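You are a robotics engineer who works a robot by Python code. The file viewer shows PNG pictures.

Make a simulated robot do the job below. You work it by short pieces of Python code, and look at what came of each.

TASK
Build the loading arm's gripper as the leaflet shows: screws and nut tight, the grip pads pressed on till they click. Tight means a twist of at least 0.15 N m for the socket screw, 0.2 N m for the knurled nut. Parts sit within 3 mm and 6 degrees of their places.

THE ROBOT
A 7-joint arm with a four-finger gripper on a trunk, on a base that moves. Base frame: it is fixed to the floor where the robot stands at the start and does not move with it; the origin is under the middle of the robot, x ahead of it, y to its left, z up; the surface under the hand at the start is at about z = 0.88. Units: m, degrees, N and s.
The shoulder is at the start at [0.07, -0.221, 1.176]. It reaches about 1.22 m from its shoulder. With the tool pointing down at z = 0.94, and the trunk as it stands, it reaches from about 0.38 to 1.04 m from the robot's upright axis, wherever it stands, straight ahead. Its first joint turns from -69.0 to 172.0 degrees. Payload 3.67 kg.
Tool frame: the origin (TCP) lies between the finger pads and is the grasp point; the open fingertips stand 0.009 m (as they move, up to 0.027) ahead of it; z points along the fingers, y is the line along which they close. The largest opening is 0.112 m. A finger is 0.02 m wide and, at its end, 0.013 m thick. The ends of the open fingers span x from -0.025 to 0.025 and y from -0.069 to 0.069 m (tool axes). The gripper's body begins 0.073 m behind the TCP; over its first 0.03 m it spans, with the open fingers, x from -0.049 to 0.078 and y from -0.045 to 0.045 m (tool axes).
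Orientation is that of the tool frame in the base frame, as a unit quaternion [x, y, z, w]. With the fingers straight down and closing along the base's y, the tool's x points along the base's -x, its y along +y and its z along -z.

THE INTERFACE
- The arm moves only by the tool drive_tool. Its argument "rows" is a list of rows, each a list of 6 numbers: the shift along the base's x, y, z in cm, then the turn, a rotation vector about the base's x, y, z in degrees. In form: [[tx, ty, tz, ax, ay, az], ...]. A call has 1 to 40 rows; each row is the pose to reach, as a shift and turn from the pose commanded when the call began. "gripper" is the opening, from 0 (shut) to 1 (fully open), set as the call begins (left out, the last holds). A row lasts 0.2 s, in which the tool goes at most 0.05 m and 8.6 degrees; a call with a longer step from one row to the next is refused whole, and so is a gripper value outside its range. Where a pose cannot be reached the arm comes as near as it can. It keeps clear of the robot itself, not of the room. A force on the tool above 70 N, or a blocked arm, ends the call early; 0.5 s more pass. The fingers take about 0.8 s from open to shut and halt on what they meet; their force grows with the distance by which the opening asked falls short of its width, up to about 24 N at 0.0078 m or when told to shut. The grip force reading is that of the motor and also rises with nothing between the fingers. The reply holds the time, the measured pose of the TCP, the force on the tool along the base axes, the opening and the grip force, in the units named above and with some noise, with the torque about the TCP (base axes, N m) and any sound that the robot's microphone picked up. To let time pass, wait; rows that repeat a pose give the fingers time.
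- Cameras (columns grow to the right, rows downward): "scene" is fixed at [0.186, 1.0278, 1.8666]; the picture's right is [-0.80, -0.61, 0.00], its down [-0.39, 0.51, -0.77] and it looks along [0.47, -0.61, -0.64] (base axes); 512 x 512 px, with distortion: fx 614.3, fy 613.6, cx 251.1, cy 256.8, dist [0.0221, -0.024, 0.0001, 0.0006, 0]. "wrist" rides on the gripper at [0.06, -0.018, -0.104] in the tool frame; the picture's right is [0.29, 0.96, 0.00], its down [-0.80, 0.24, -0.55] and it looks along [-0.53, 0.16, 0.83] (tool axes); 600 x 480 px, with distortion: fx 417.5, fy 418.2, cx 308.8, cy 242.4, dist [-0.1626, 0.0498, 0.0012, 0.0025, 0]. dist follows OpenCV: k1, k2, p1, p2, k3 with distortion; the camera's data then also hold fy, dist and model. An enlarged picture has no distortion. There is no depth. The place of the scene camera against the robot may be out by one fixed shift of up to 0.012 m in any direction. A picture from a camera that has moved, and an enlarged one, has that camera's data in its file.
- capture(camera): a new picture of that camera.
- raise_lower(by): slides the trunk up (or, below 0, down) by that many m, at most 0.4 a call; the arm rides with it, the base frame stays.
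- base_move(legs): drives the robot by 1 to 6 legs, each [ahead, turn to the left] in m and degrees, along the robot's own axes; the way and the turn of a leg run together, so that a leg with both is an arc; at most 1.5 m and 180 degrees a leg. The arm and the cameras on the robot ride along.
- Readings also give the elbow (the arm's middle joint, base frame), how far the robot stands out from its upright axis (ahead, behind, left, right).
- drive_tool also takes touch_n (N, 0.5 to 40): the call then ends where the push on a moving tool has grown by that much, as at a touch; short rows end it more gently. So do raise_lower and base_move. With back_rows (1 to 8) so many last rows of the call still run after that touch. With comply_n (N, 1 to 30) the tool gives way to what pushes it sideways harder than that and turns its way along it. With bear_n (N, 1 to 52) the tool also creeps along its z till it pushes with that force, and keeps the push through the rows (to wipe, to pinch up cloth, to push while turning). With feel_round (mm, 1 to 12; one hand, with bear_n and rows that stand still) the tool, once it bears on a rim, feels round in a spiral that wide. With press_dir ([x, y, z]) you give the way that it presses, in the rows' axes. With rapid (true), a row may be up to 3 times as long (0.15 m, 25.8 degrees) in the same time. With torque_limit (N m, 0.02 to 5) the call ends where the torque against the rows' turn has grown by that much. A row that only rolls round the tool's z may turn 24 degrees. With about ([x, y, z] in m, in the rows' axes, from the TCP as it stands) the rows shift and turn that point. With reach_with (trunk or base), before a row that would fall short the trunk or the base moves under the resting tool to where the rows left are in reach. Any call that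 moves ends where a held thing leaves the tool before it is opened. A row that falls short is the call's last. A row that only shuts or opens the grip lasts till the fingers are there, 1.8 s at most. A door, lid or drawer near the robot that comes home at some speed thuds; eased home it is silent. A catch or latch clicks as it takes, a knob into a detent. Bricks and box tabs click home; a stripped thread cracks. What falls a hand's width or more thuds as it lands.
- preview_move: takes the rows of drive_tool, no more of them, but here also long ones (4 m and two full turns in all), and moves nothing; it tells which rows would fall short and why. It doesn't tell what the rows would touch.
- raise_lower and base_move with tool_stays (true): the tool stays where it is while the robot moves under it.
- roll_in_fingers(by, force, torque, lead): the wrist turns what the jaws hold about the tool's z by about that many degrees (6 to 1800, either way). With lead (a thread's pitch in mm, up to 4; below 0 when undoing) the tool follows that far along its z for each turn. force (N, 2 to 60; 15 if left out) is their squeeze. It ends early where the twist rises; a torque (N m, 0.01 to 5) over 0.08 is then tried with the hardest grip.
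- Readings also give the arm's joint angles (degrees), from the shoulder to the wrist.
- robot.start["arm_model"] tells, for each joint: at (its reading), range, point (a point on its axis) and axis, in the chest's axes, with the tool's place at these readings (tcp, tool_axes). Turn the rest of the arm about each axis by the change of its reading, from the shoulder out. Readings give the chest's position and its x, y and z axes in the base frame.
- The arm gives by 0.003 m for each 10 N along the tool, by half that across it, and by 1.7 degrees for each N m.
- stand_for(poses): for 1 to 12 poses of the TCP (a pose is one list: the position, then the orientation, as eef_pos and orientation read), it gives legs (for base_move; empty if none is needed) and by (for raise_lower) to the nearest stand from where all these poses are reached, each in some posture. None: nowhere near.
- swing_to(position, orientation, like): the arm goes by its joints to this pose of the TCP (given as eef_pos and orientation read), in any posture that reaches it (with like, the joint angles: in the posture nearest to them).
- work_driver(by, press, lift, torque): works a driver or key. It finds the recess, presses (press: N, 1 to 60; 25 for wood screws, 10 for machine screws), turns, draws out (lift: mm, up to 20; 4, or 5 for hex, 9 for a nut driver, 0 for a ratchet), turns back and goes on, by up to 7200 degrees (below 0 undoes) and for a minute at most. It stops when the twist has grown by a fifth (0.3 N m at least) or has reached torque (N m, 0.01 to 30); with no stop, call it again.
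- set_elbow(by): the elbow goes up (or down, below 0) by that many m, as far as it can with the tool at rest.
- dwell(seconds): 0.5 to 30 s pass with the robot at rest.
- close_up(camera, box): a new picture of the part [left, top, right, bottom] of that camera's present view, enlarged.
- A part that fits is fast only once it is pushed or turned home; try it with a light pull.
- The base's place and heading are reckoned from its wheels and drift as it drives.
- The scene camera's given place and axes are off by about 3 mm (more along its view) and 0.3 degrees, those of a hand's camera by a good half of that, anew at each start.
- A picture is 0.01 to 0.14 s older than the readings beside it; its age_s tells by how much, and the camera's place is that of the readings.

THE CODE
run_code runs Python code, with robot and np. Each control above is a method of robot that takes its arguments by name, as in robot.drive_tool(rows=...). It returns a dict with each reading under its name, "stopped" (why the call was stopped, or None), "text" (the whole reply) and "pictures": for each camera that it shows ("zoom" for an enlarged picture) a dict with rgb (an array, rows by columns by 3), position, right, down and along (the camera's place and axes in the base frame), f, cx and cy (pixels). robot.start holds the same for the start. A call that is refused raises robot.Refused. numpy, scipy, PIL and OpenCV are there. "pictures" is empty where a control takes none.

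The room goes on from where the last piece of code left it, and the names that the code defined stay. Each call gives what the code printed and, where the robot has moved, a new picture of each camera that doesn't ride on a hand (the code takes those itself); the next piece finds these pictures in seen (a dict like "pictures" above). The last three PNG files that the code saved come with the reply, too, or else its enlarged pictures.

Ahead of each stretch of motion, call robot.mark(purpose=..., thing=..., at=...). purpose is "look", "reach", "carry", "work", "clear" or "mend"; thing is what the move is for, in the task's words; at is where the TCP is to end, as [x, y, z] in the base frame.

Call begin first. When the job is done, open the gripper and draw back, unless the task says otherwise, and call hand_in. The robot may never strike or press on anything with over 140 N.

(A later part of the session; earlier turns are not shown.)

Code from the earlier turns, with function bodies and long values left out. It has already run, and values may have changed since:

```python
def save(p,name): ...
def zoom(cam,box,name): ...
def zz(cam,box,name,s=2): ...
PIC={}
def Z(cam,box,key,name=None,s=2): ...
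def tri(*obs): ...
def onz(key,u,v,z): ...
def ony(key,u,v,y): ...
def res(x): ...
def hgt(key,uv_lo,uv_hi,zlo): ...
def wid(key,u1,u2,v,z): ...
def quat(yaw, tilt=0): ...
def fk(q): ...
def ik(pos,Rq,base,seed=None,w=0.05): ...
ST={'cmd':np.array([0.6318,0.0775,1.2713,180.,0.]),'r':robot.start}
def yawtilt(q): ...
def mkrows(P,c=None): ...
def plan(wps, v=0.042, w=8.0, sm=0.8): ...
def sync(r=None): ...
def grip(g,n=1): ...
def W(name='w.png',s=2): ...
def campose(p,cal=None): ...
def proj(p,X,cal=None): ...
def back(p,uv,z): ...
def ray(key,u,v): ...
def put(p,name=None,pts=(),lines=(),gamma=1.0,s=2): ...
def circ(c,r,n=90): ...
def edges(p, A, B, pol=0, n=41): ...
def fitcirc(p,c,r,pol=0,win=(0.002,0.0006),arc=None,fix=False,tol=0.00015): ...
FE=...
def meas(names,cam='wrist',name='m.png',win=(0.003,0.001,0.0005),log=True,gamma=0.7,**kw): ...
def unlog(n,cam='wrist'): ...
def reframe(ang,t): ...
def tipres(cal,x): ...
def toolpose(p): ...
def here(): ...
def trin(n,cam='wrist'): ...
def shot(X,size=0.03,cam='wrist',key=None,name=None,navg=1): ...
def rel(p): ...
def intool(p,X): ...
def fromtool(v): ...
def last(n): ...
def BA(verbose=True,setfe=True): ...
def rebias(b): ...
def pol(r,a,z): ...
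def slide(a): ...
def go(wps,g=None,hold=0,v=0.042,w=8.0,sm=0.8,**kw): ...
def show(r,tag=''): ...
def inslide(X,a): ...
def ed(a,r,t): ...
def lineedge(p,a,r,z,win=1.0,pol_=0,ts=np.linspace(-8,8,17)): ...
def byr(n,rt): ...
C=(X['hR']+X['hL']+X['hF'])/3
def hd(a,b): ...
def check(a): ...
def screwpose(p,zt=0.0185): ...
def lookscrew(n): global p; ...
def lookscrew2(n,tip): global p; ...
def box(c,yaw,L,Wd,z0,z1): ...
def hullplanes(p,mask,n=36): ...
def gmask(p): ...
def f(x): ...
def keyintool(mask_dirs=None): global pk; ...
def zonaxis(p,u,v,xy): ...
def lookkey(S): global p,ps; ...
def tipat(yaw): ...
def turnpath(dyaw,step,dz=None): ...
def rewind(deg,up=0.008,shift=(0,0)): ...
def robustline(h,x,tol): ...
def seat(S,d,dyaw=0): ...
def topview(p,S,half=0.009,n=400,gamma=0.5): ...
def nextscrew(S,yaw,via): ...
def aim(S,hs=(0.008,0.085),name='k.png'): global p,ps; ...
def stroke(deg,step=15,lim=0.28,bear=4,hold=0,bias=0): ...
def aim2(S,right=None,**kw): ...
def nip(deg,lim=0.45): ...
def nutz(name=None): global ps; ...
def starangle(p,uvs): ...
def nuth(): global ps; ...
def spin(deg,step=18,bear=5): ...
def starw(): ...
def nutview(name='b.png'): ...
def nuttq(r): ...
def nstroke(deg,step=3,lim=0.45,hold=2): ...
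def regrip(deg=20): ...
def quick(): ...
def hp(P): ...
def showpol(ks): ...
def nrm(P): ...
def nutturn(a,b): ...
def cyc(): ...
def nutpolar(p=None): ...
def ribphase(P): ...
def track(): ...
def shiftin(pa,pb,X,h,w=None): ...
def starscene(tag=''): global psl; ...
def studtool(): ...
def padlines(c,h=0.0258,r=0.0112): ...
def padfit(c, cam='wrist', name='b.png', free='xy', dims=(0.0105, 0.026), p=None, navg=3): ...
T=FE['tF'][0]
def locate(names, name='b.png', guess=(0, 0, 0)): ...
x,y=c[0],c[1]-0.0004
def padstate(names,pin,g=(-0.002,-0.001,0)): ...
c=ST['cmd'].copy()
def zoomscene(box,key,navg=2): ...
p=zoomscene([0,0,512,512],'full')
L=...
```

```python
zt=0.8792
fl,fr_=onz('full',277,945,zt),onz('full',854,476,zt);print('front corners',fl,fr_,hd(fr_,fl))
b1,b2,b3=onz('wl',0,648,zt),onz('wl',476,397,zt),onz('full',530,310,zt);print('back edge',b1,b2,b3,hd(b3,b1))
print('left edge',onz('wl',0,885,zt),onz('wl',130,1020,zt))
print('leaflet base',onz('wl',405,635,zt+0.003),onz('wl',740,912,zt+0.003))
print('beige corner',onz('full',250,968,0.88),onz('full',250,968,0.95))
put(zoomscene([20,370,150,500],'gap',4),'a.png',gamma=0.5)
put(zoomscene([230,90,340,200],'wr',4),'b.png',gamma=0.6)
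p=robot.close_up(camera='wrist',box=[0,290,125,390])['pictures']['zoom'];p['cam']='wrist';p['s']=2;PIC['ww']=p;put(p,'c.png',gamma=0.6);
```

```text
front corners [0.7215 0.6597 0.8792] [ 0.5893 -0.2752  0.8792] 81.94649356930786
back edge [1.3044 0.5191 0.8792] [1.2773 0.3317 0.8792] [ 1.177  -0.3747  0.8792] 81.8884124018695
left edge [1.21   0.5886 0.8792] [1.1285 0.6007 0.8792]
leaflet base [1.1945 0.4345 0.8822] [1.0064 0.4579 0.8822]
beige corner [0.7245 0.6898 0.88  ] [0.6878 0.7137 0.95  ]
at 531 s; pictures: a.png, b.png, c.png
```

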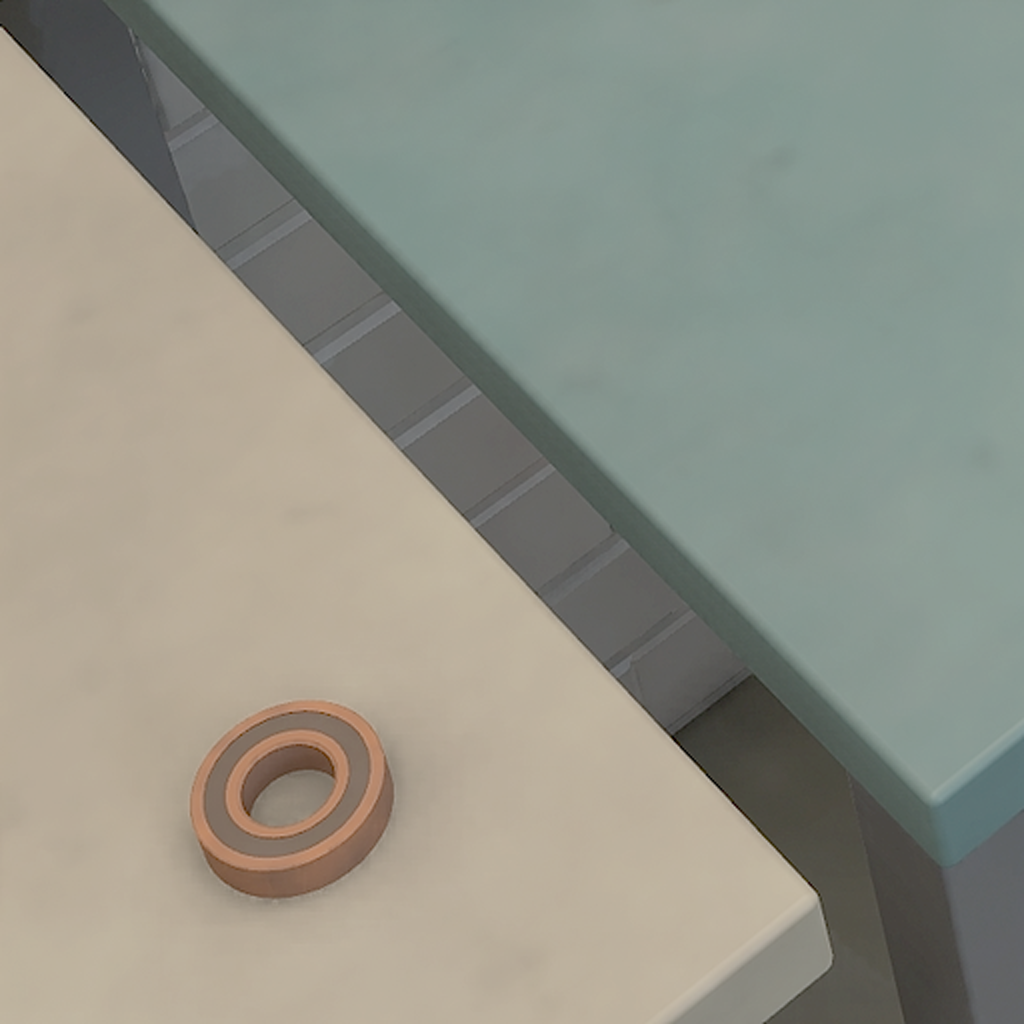

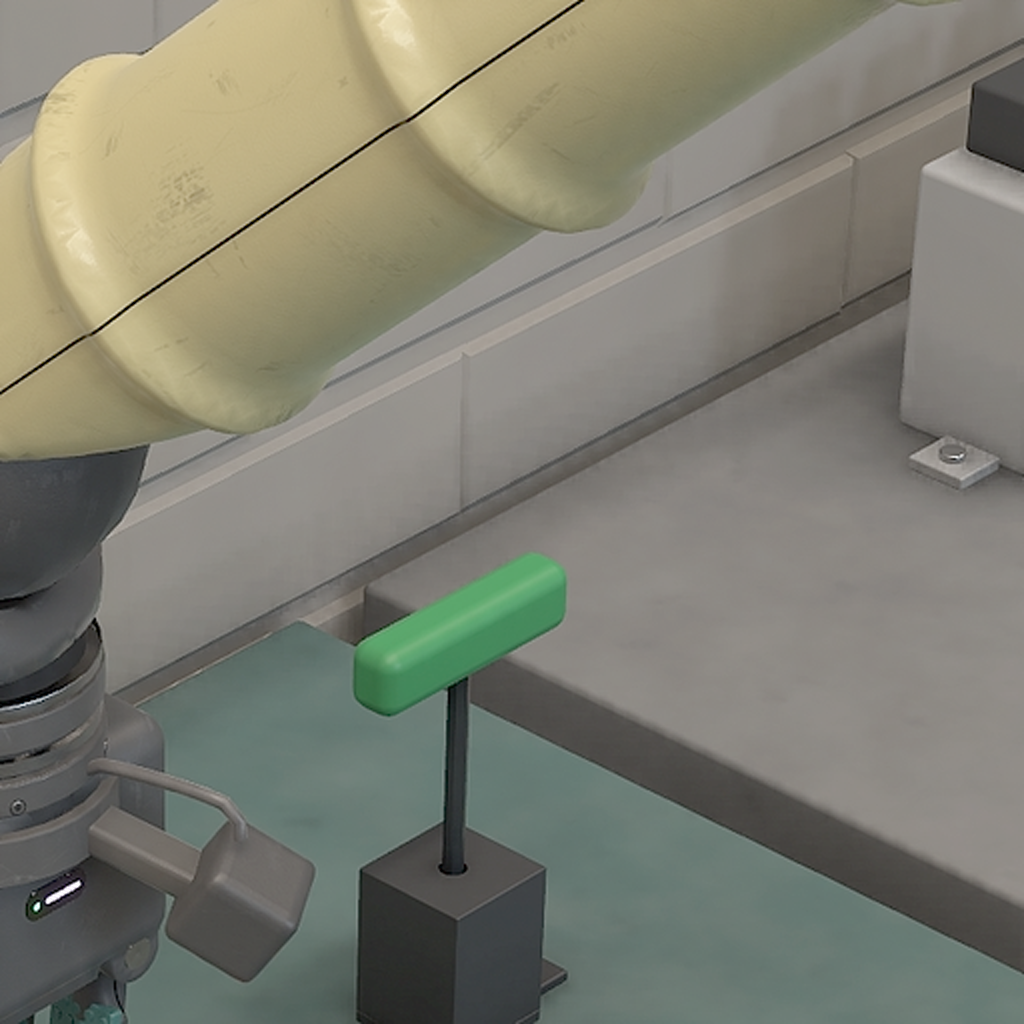

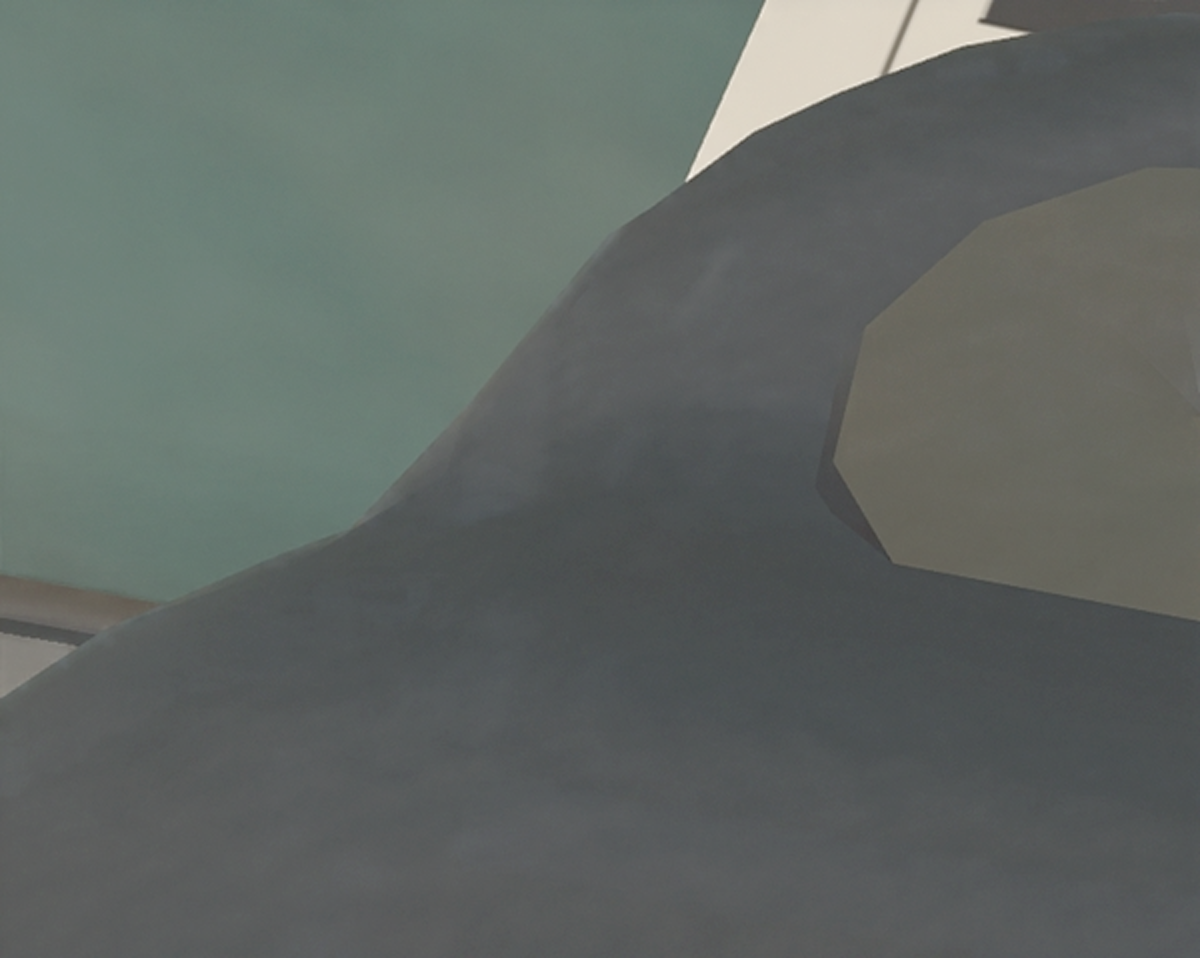

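```python
TA=-8.1;U=np.r_[ed(TA,1000,0),0];V=np.r_[ed(TA,0,1000),0]
uvz=lambda X:np.round(np.array([X@U,X@V,X[2]])*1e3,1)
for n,X in [('wall foot',onz('gap',680,733,0.0)),('wall foot',onz('gap',748,679,0.0)),('back edge',b1),('back edge',b2),('back edge',b3),('front',fl),('front',fr_),('p1',FE['p1'][0]),('p2',FE['p2'][0]),('leaflet base',onz('wl',405,635,zt+0.003)),('leaflet bottom',onz('wl',740,912,zt+0.003)),('C',np.r_[C[:2],1]),('leg foot',onz('br',143,586,0.0)),('leg foot',onz('br',180,547,0.0))]: print(n,uvz(X))
for z in (1.12,1.13,1.14,1.15,1.16): print('top corner',uvz(onz('wl',310,52,z)))
print('chest',robot.start['text'].split('\n')[-2])
```

```text
wall foot [1225.3  549.2    0. ]
wall foot [1225.8  513.2    0. ]
back edge [1218.3  697.7  879.2]
back edge [1217.8  508.3  879.2]
back edge [1218.1 -205.1  879.2]
front [621.4 754.8 879.2]
front [ 622.2 -189.4  879.2]
p1 [925.  675.3 905. ]
p2 [1176.9  574.7  905. ]
leaflet base [1121.4  598.5  882.2]
leaflet bottom [931.9 595.1 882.2]
C [ 820.9  279.8 1000. ]
leg foot [ 660.  -137.6    0. ]
leg foot [ 660.2 -174.9    0. ]
top corner [1115.4  582.2 1120. ]
top corner [1101.2  588.4 1130. ]
top corner [1087.   594.7 1140. ]
top corner [1072.9  600.9 1150. ]
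top corner [1058.7  607.1 1160. ]
chest chest position: [0.0014, -0.0015, 1.1751]
at 531 s; pictures: none, as the robot has not moved
```

```python
def arc(d,a,h0=53.5):
    ch=d*np.sinc(np.radians(a)/2/np.pi);return np.r_[ed(h0+a/2,ch*1e3,0),1.173,h0+a]
TH=-42;YP=120;PT=np.array([0.0175,0,0.019])
P2=FE['p2'][0].copy();P2[2]=0.8792+0.0133
tcp2=P2-quat(YP,TH).apply(PT);print('tcp2',tcp2,'tool z',quat(YP,TH).apply([0,0,1]),'low corner',tcp2+quat(YP,TH).apply([0.025,0,0.027]))
LE=np.array([(0.932+(1.087-0.932)*s)*U+v*V+[0,0,0.882+0.258*s] for s in np.linspace(0,1,30) for v in np.linspace(0.18,0.596,40)])
def segd(P,a,b): t=np.clip((P-a)@(b-a)/((b-a)@(b-a)),0,1);return np.linalg.norm(P-a-t[:,None]*(b-a),axis=1).min()
for leg in [(0.36,0),(0.38,12),(0.42,16)]:
    B=arc(*leg);print(leg,B,'u',B[:3]@U)
    for n,pos,q in [('p1',FE['p1'][0]+[0,0,0.006],quat(90)),('R',FE['tR'][0]+[0,0,0.008],quat(80)),('p2',tcp2,quat(YP,TH)),('L',FE['tL'][0]-[0,0,0.009]-quat(90,TH).apply(PT),quat(90,TH)),('L112',FE['tL'][0]-[0,0,0.009]-quat(112,TH).apply(PT),quat(112,TH))]:
        qq,e,PP=ik(pos,q,B,seed=[140,15,-35,95,11,-48,60]);print('  ',n,np.round(qq),round(e,4),'elbow',np.round(PP[3],2),'forearm to leaflet %.0f'%(segd(LE,PP[5],PP[4])*1e3))
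```

```text
tcp2 [1.2463 0.4028 0.9183] tool z [ 0.3346 -0.5795 -0.7431] low corner [1.246  0.4033 0.8815]
(0.36, 0) [ 0.2141  0.2894  1.173  53.5   ] u 0.1712247152652991
   p1 [139.  16. -18. 106.  -0. -31. 119.] 0.0 elbow [0.77 0.4  1.53] forearm to leaflet 157
   R [170.   8. -69. 141.  13. -29.  72.] 0.0 elbow [0.58 0.23 1.67] forearm to leaflet 319
   p2 [126.  25. -17.  81. -57. -52. 124.] 0.0001 elbow [0.86 0.4  1.42] forearm to leaflet 78
   L [163.  11. -31. 138. -52. -53. 154.] 0.0 elbow [0.63 0.29 1.65] forearm to leaflet 312
   L112 [166.   9. -30. 144. -69. -47. 152.] 0.0724 elbow [0.61 0.28 1.66] forearm to leaflet 351
(0.38, 12) [ 0.1925  0.3268  1.173  65.5   ] u 0.1445422241549162
   p1 [147.  27. -35. 110.  -0. -29. 112.] 0.0 elbow [0.77 0.44 1.54] forearm to leaflet 157
   R [170.  15. -93. 136.  21. -32.  55.] 0.0 elbow [0.61 0.31 1.66] forearm to leaflet 319
   p2 [135.  38. -32.  85. -61. -48. 124.] 0.0001 elbow [0.86 0.43 1.43] forearm to leaflet 83
   L [169.  16. -55. 140. -61. -49. 151.] 0.0 elbow [0.62 0.33 1.65] forearm to leaflet 312
   L112 [170.  13. -56. 144. -77. -41. 147.] 0.1679 elbow [0.6  0.34 1.66] forearm to leaflet 342
(0.42, 16) [ 0.1998  0.3679  1.173  69.5   ] u 0.1459250319452904
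   p1 [153.  31. -44. 114.  -0. -26. 107.] 0.0 elbow [0.78 0.46 1.55] forearm to leaflet 157
   R [ 170.   19. -105.  133.   26.  -34.   43.] 0.0 elbow [0.64 0.36 1.65] forearm to leaflet 319
   p2 [142.  43. -41.  89. -66. -45. 125.] 0.0001 elbow [0.86 0.46 1.45] forearm to leaflet 86
   L [170.  15. -68. 141. -65. -43. 149.] 0.0 elbow [0.63 0.39 1.66] forearm to leaflet 312
   L112 [136.   4. -81. 144.  33.  -8.  35.] 0.2685 elbow [0.63 0.67 1.54] forearm to leaflet 333
at 531 s; pictures: none, as the robot has not moved
```

```python
for leg in [(0.24,0),(0.28,0),(0.28,8),(0.31,10)]:
    B=arc(*leg);print(leg,B,'u',B[:3]@U)
    for n,pos,q in [('p1',FE['p1'][0]+[0,0,0.006],quat(90)),('R',FE['tR'][0]+[0,0,0.008],quat(80)),('p2',tcp2,quat(YP,TH)),('L',FE['tL'][0]-[0,0,0.009]-quat(90,TH).apply(PT),quat(90,TH)),('L112',FE['tL'][0]-[0,0,0.009]-quat(112,TH).apply(PT),quat(112,TH))]:
        qq,e,PP=ik(pos,q,B,seed=[140,15,-35,95,11,-48,60]);print('  ',n,np.round(qq),round(e,4),'elbow',np.round(PP[3],2),'forearm to leaflet %.0f'%(segd(LE,PP[5],PP[4])*1e3))
```

```text
(0.24, 0) [ 0.1428  0.1929  1.173  53.5   ] u 0.11414981017686605
   p1 [130.  16. -13.  87.  -0. -41. 123.] 0.0001 elbow [0.72 0.35 1.47] forearm to leaflet 157
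   R [170.  13. -53. 133.   1. -31.  99.] 0.0 elbow [0.54 0.12 1.66] forearm to leaflet 319
   p2 [114.  24. -10.  57. -49. -63. 114.] 0.0002 elbow [0.8  0.34 1.33] forearm to leaflet 70
   L [156.  11. -24. 125. -43. -60. 150.] 0.0 elbow [0.6  0.24 1.62] forearm to leaflet 312
   L112 [159.   9. -22. 132. -59. -51. 147.] 0.0 elbow [0.57 0.23 1.64] forearm to leaflet 358
(0.28, 0) [ 0.1666  0.2251  1.173  53.5   ] u 0.13317477853967707
   p1 [134.  16. -15.  94.  -0. -38. 122.] 0.0001 elbow [0.74 0.37 1.49] forearm to leaflet 157
   R [170.  11. -58. 136.   6. -30.  90.] 0.0 elbow [0.55 0.16 1.67] forearm to leaflet 319
   p2 [119.  25. -13.  66. -51. -59. 117.] 0.0001 elbow [0.82 0.36 1.37] forearm to leaflet 73
   L [158.  11. -26. 129. -46. -58. 151.] 0.0 elbow [0.61 0.26 1.63] forearm to leaflet 312
   L112 [161.   9. -25. 136. -62. -49. 149.] 0.0 elbow [0.58 0.25 1.65] forearm to leaflet 358
(0.28, 8) [ 0.1503  0.236   1.173  61.5   ] u 0.11557530360415794
   p1 [138.  24. -24.  96.  -0. -36. 119.] 0.0001 elbow [0.74 0.39 1.5 ] forearm to leaflet 157
   R [170.  13. -72. 135.  11. -31.  80.] 0.0 elbow [0.56 0.21 1.66] forearm to leaflet 319
   p2 [123.  34. -20.  68. -53. -56. 117.] 0.0001 elbow [0.82 0.38 1.37] forearm to leaflet 76
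   L [162.  15. -38. 131. -49. -56. 150.] 0.0 elbow [0.6  0.28 1.64] forearm to leaflet 312
   L112 [164.  12. -38. 138. -67. -47. 148.] 0.0 elbow [0.57 0.27 1.65] forearm to leaflet 358
(0.31, 10) [ 0.1618  0.264   1.173  63.5   ] u 0.12295964212265742
   p1 [141.  25. -28. 101.  -0. -34. 117.] 0.0001 elbow [0.75 0.41 1.51] forearm to leaflet 157
   R [170.  13. -80. 135.  15. -31.  71.] 0.0 elbow [0.57 0.24 1.66] forearm to leaflet 319
   p2 [127.  36. -24.  74. -55. -53. 119.] 0.0001 elbow [0.83 0.4  1.4 ] forearm to leaflet 78
   L [165.  16. -44. 134. -53. -53. 150.] 0.0 elbow [0.61 0.29 1.64] forearm to leaflet 312
   L112 [167.  13. -44. 141. -72. -45. 149.] 0.0 elbow [0.58 0.29 1.66] forearm to leaflet 358
at 531 s; pictures: none, as the robot has not moved
```

```python
c=ST['cmd'].copy();robot.mark(purpose='clear',thing='grip pad',at=[float(c[0]),float(c[1]),1.08])
grip(0.038,2)
P=FE['p1'][0]
go([[c[0]+0.0005,c[1],1.078,172,0,0.02]],sm=0.3)
robot.mark(purpose='reach',thing='grip pad',at=[float(P[0]),float(P[1]),0.911])
go([[c[0]-0.004,c[1]+0.01,1.094,169,0,0.025],[0.838,0.315,1.09,135,0]],sm=0.6)
starscene();put(psl,'a.png')
r0=ST['r'];c0=ST['cmd'].copy()
r=show(robot.base_move(legs=[[0.28,0]]),'base');print(r['text']);W('w.png')
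```

```text
grip t 532.4 pos [0.9087 0.1527 1.0456] yaw 172.09 z [-0.004   0.0003 -1.    ] F [0.1, -0.8, 0.0] T [0.01, 0.0, 0.02] open 0.0376 grip 0.0
    mean force: [0.36, -0.01, -0.04] | joint angles: [144.5, 15.1, -33.8, 94.6, 11.4, -48.7, 17.7] | joints allow a turn about the tool's z of: [190.0, -240.0]
 t 533.4 pos [0.9101 0.1525 1.0784] yaw 172.09 z [-0.004   0.0003 -1.    ] F [0.6, -1.0, -0.6] T [0.01, -0.01, 0.04] open 0.0376 grip 0.0
    joint angles: [146.3, 14.2, -34.6, 93.8, 10.9, -51.5, 18.0] | joints allow a turn about the tool's z of: [190.0, -240.0]
 t 535.0 pos [0.8407 0.3159 1.0902] yaw 135.33 z [-0.0052 -0.0022 -1.    ] F [0.4, -0.2, 0.1] T [0.02, 0.01, -0.03] open 0.037 grip 0.0
    joint angles: [139.4, -2.7, -33.6, 92.0, 27.6, -57.0, 56.5] | joints allow a turn about the tool's z of: [130.0, -290.0]
 t 535.0 {'hole': array([-0.093, -0.163]), 'tL': array([0.154, 0.04 ]), 'q0': array([ 0.039, -0.79 ]), 'q1': array([-0.389,  0.328]), 'arm1': array([-0.489,  0.363])}
base t 537.4 pos [1.0113 0.5324 1.0892] yaw 134.72 z [-0.0052 -0.0022 -1.    ] F [0.9, 0.4, -0.6] T [-0.02, 0.02, 0.01] open 0.037 grip 0.1
    joint angles: [139.5, -2.6, -33.6, 92.0, 27.6, -57.0, 56.3]
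t: 537.4
eef_pos: [1.0113, 0.5324, 1.0892]
orientation: [0.385, 0.923, -0.002, -0.002]
force: [0.9, 0.4, -0.6]
wrist_torque: [-0.02, 0.02, 0.01]
opening: 0.037
grip_force: 0.1
joint angles: [139.5, -2.6, -33.6, 92.0, 27.6, -57.0, 56.3]
elbow: [0.602, 0.436, 1.5483]
trunk travel left (down, up): [-0.621, 0.219]
robot x, y, heading: [0.1678, 0.2229, 52.7]
stands out: [0.826, 0.28, 0.3, 0.551]
chest position: [0.1697, 0.2232, 1.1731]
chest axes: [[0.6068, 0.7948, -0.0009], [-0.7948, 0.6068, 0.0005], [0.0009, 0.0004, 1.0]]
at 537 s; pictures: scene, a.png, w.png
```

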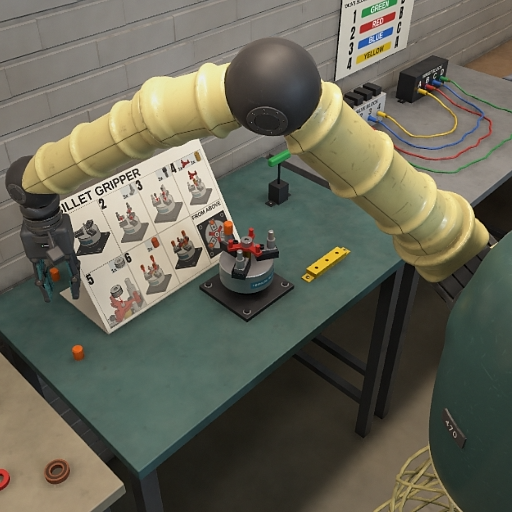

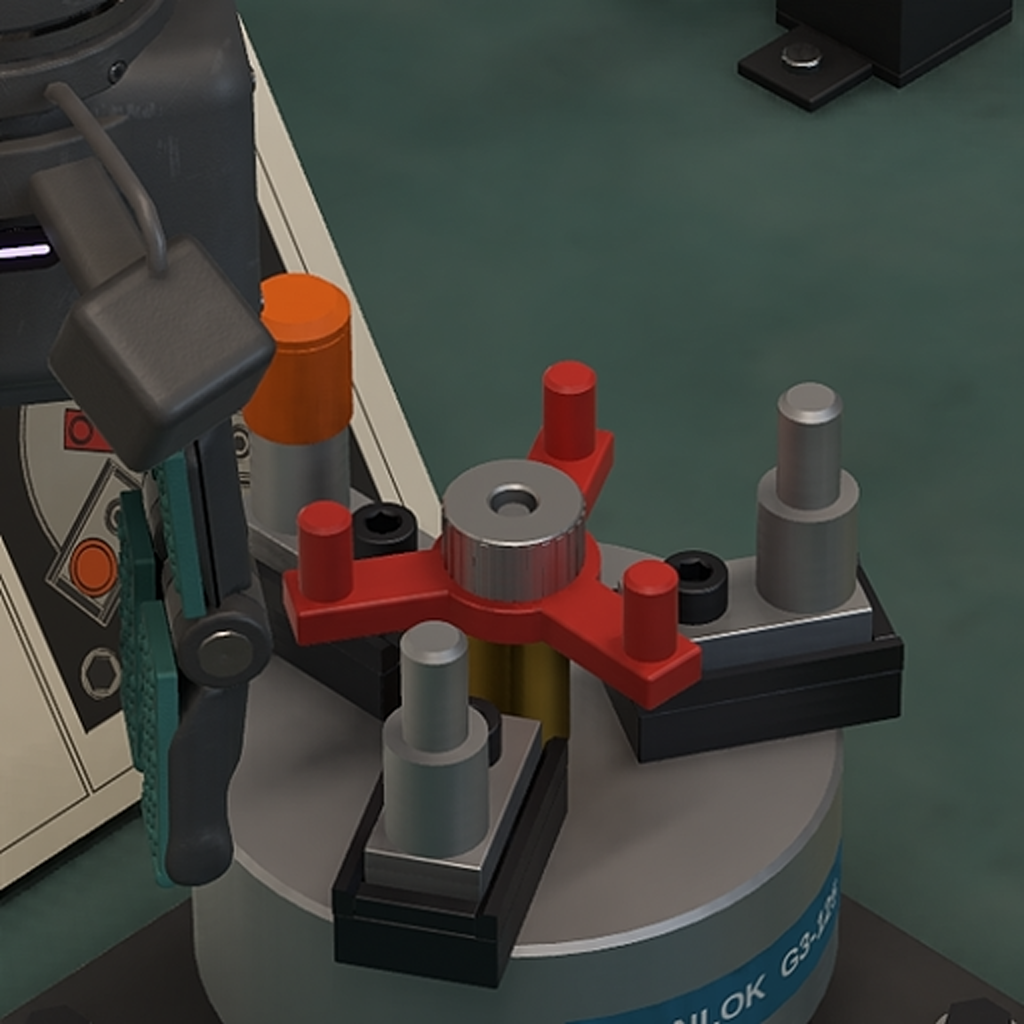

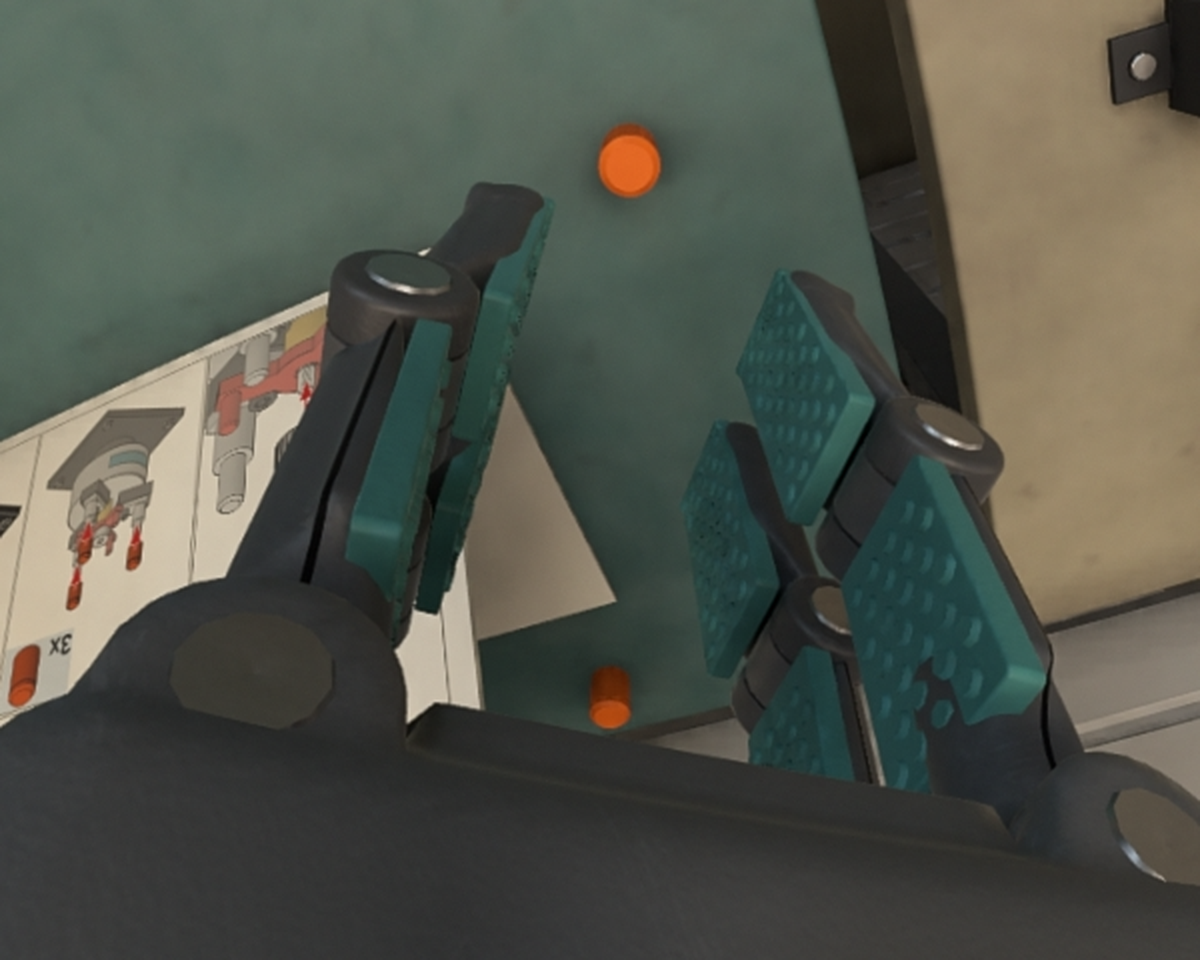

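```python
ST['cmd']=np.array([1.0090,0.5315,1.09,134.35,0.0]);here()
D=(0.0106,0.0266)
a=np.mean([padfit(FE['p1'][0]+[0,0,0.002],dims=D,name='a.png',navg=1)[0] for _ in range(4)],0)
b=np.mean([padfit(FE['p2'][0]+[0,0,0.002],dims=D,name='b.png',navg=1)[0] for _ in range(4)],0)
sa=padfit(FE['p1'][0]+[0,0,0.0008],cam='scene',dims=D,name=None,p=PIC['Sp1'])[0];sb=padfit(FE['p2'][0]+[0,0,0.0008],cam='scene',dims=D,name=None,p=PIC['Sp2'])[0]
print(a-sa,b-sb,hd(a,b)-hd(sa,sb))
p=robot.close_up(camera='wrist',box=[0,0,600,480])['pictures']['zoom'];p['cam']='wrist';p['s']=2;rel(p);PIC['wf']=p
UV=lambda u,v,z:u/1e3*U+v/1e3*V+[0,0,z]
put(p,'c.png',gamma=0.7,lines=[np.array([UV(932,300,0.8822),UV(932,595.5,0.8822),UV(1121.4,598.5,0.8822),UV(1121.4,500,0.8822)]),np.array([UV(850,753.8,0.8792),UV(1218,753.3,0.8792),UV(1218,560,0.8792)]),np.array([UV(932,595.5,0.8822),UV(1009,595.5,1.011)])]);
```

```text
here [1011.41  531.75 1091.33] yaw 134.88 z [-0.005  -0.0037 -1.    ] minus cmd [2.41 0.25 1.33] age 0.02
pad top [1009.24  534.02  907.  ] r,h [10.6 26.6] inl 1.00 in tool [  1.42   2.71 182.99]
pad top [1009.24  534.02  907.  ] r,h [10.6 26.6] inl 1.00 in tool [  1.42   2.71 182.99]
pad top [1009.24  534.02  907.  ] r,h [10.6 26.6] inl 1.00 in tool [  1.42   2.71 182.99]
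pad top [1009.24  534.02  907.  ] r,h [10.6 26.6] inl 1.00 in tool [  1.42   2.71 182.99]
pad top [1243.18  397.22  907.  ] r,h [10.6 26.6] inl 1.00 in tool [-260.35   72.85  182.4 ]
pad top [1243.17  397.22  907.  ] r,h [10.6 26.6] inl 1.00 in tool [-260.35   72.84  182.4 ]
pad top [1243.17  397.22  907.  ] r,h [10.6 26.6] inl 1.00 in tool [-260.35   72.84  182.4 ]
pad top [1243.17  397.22  907.  ] r,h [10.6 26.6] inl 1.00 in tool [-260.35   72.85  182.4 ]
pad top [1010.27  538.77  905.8 ] r,h [10.6 26.6] inl 1.00 
pad top [1245.63  403.54  905.8 ] r,h [10.6 26.6] inl 1.00 
[-0.001  -0.0047  0.0012] [-0.0025 -0.0063  0.0012] -0.440139016654598
at 537 s; pictures: a.png, b.png, c.png
```

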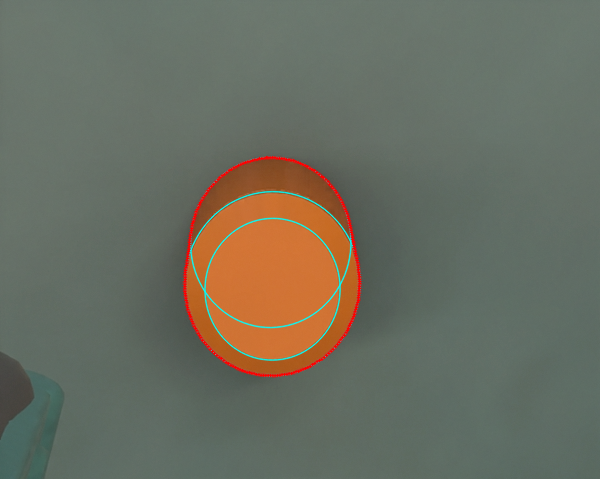

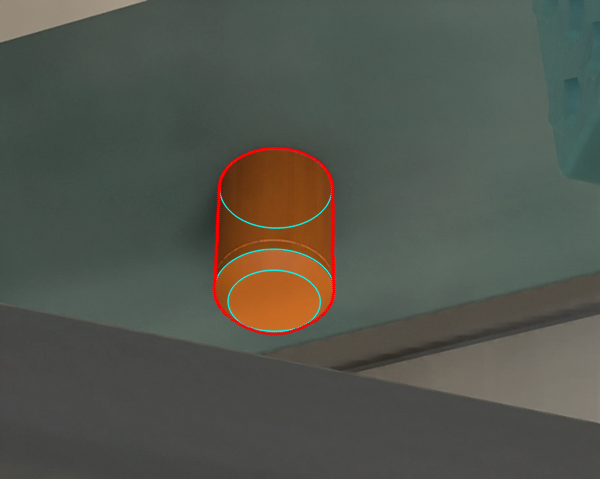

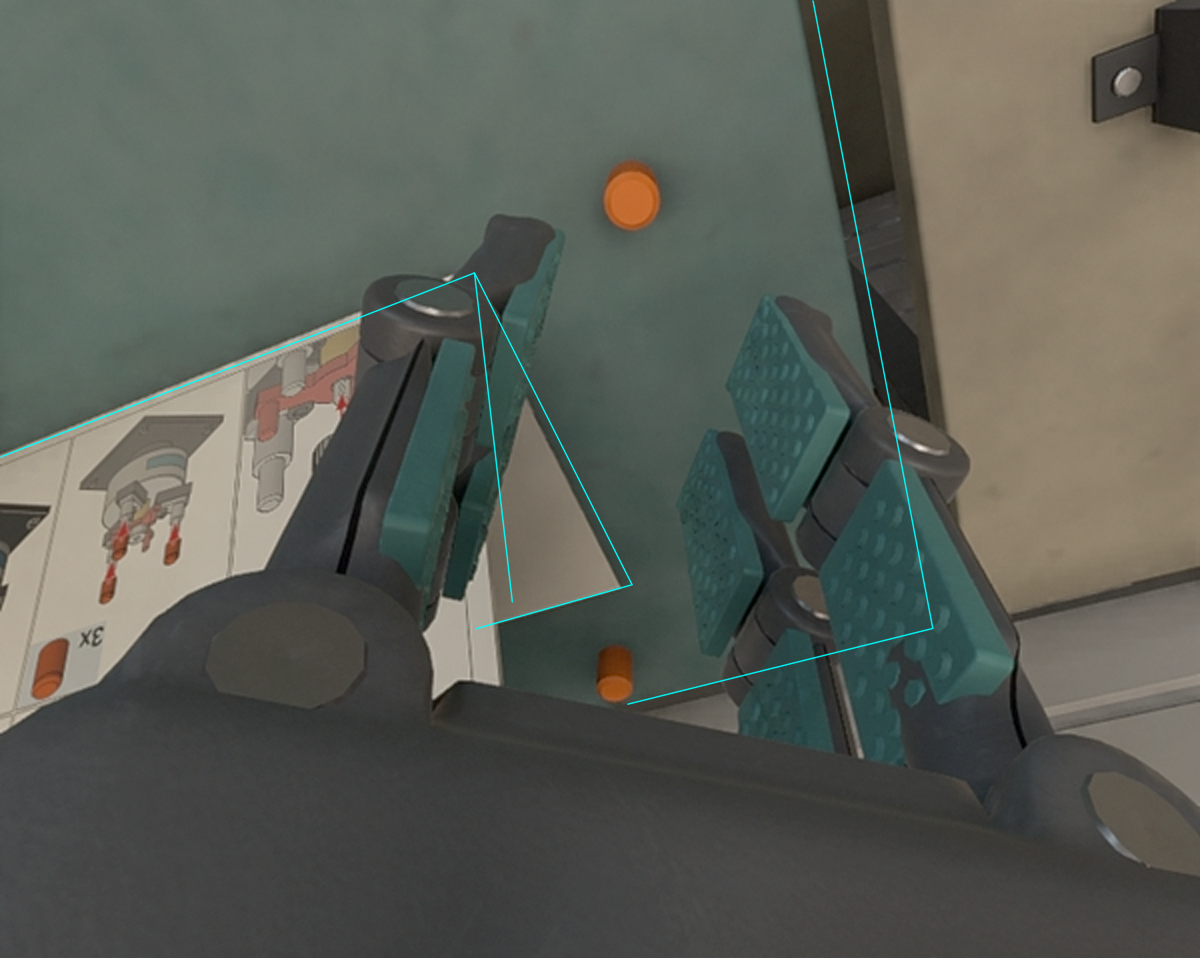

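```python
go([[1.0092,0.5335,0.985,104,0],[1.0092,0.5338,0.948,100,0,0.02]],hold=1);here()
X,p=padfit([1.0092,0.534,0.908],dims=D,free='xyz');X,p=padfit([1.0092,0.534,0.908],dims=D);W('w.png');
```

```text
t 540.3 pos [1.0124 0.5345 0.9467] yaw 100.71 z [-0.0033  0.0054 -1.    ] F [-0.8, -0.1, 0.8] T [-0.01, -0.01, 0.04] open 0.037 grip 0.0
    joint angles: [127.7, -3.8, -34.9, 94.0, 41.1, -48.4, 81.4] | joints allow a turn about the tool's z of: [100.0, -330.0]
  here [1012.25  534.68  947.26] yaw 100.63 z [-0.0011  0.0038 -1.    ] minus cmd [ 3.05  0.88 -0.74] age 0.038
pad top [1008.96  533.65  907.04] r,h [10.6 26.6] inl 0.99 in tool [-0.25 -0.22 40.96]
pad top [1008.81  533.98  908.  ] r,h [10.6 26.6] inl 0.84 in tool [ 0.1  -0.31 40.  ]
at 540 s; pictures: scene, b.png, w.png
```

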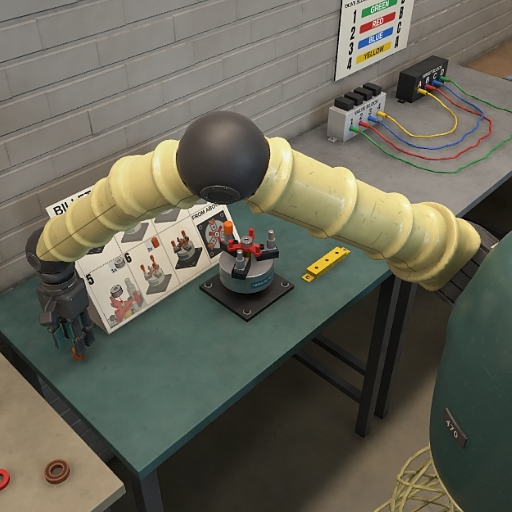

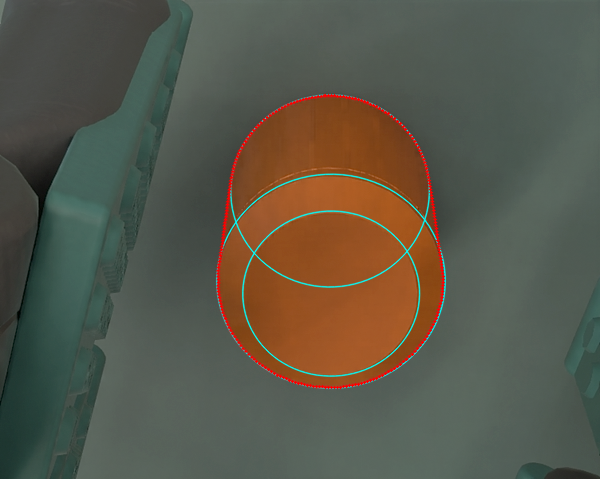

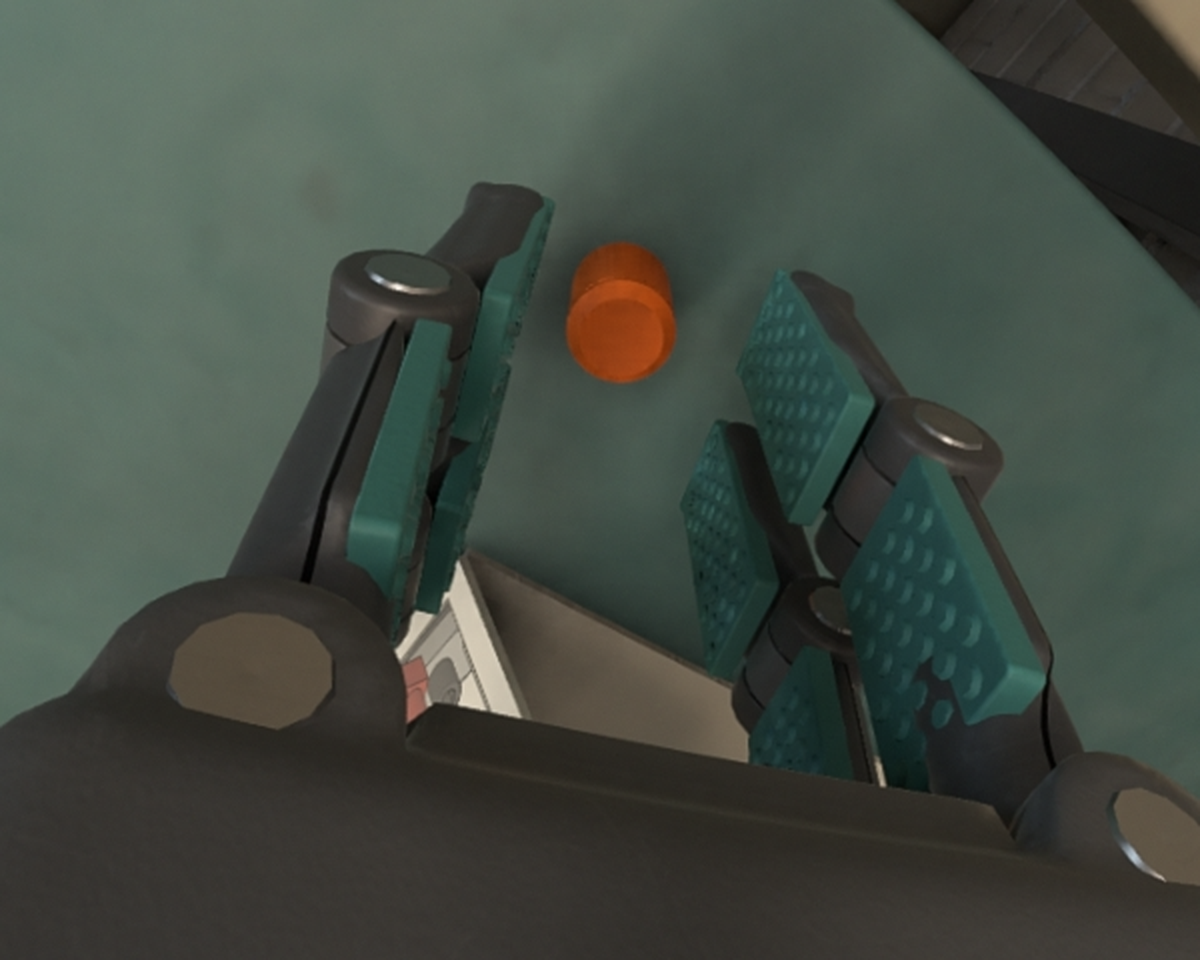

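```python
c=ST['cmd'].copy()
go([[c[0]-0.0002,c[1]-0.0002,0.935,100,0,0.015],[c[0]-0.0002,c[1]-0.0002,0.9108,100,0,0.010]],g=0.031,sm=0.5)
r=grip(0.0,1)
X,p=padfit(fromtool([0,0,0.003]),free='xyz',dims=D);W('w.png')
T=FE['tR'][0]+[-0.0035,-0.0035,0];c=ST['cmd'].copy()
wp=[[c[0]-0.002,c[1],0.945,100,0,0.025],[c[0]-0.04,c[1]-0.005,1.0,98,0],[0.875,0.36,1.10,85,0],[T[0]+0.004,T[1]+0.035,1.10,72,0],[T[0],T[1],1.096,70,0,0.025],[T[0],T[1],1.081,70,0,0.010]]
print(robot.preview_move(rows=mkrows(plan(wp)))['text'])
```

```text
t 541.8 pos [1.0109 0.5358 0.91  ] yaw 100.71 z [-0.0033  0.0054 -1.    ] F [0.2, 0.9, 0.9] T [0.01, 0.02, 0.0] open 0.0309 grip 0.1
    joint angles: [125.0, -3.3, -34.2, 93.9, 43.3, -46.1, 80.0] | joints allow a turn about the tool's z of: [100.0, -330.0]
grip t 542.3 pos [1.0098 0.5336 0.91  ] yaw 100.71 z [-0.0033  0.0054 -1.    ] F [-0.1, -0.1, 0.0] T [0.01, 0.02, 0.03] open 0.0176 grip 24.6
    mean force: [0.19, 0.0, 0.19] | joint angles: [125.0, -3.3, -34.2, 94.0, 43.3, -46.0, 79.9] | joints allow a turn about the tool's z of: [100.0, -330.0]
pad top [1008.99  533.92  907.21] r,h [10.6 26.6] inl 0.63 in tool [0.3  0.06 3.6 ]
every row is in reach
at 542 s; pictures: scene, b.png, w.png
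```

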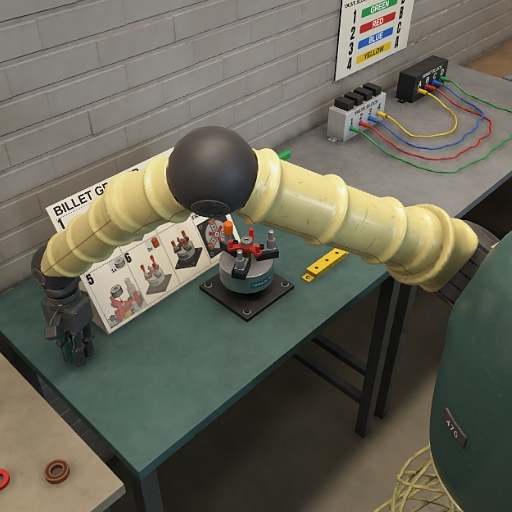

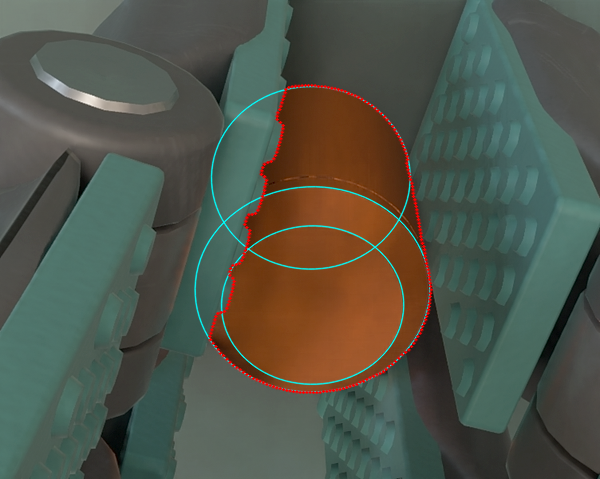

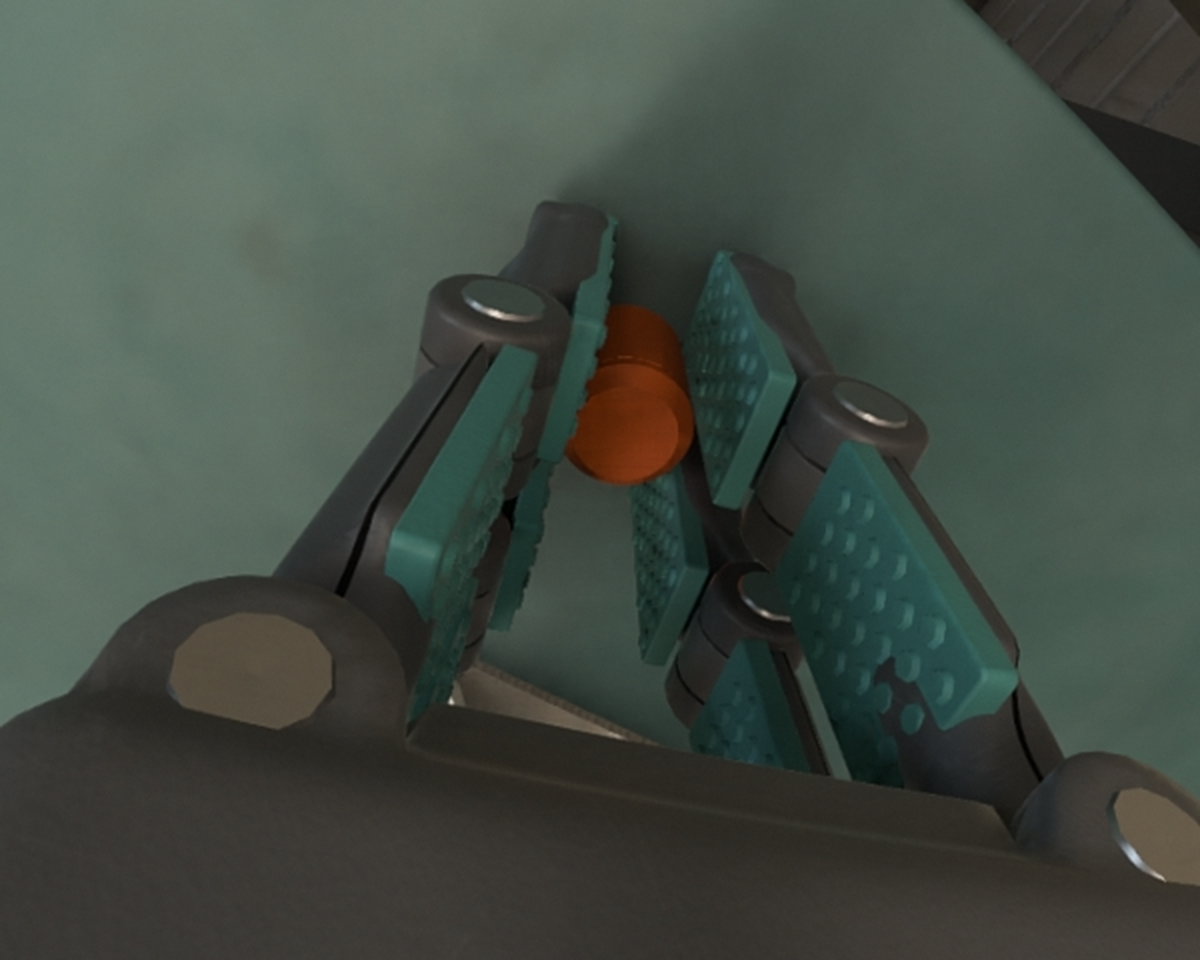

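```python
robot.mark(purpose='carry',thing='grip pad',at=[float(T[0]),float(T[1]),1.047])
go(wp,hold=1);here();W('w.png')
p=robot.close_up(camera='wrist',box=[130,0,480,280])['pictures']['zoom'];p['cam']='wrist';p['s']=2;rel(p);PIC['wf']=p
G=np.array([-0.0035,-0.0035,0]);put(p,'c.png',lines=[circ(FE[n][0]+G,FE[n][1]) for n in ['stud','sR','q1','q2','tR','tL']]);
```

```text
t 546.4 pos [0.8169 0.1125 1.0811] yaw 70.53 z [-0.0028  0.0005 -1.    ] F [-0.1, 0.6, 0.8] T [-0.03, 0.02, 0.02] open 0.0176 grip 23.7
    joint angles: [157.1, -1.0, -65.6, 135.4, 33.6, -40.8, 71.7] | joints allow a turn about the tool's z of: [130.0, -260.0]
  here [ 816.46  111.43 1081.82] yaw 70.67 z [-0.0025 -0.0003 -1.    ] minus cmd [ 3.07 -1.59  0.82] age 0.04
at 546 s; pictures: scene, w.png, c.png
```

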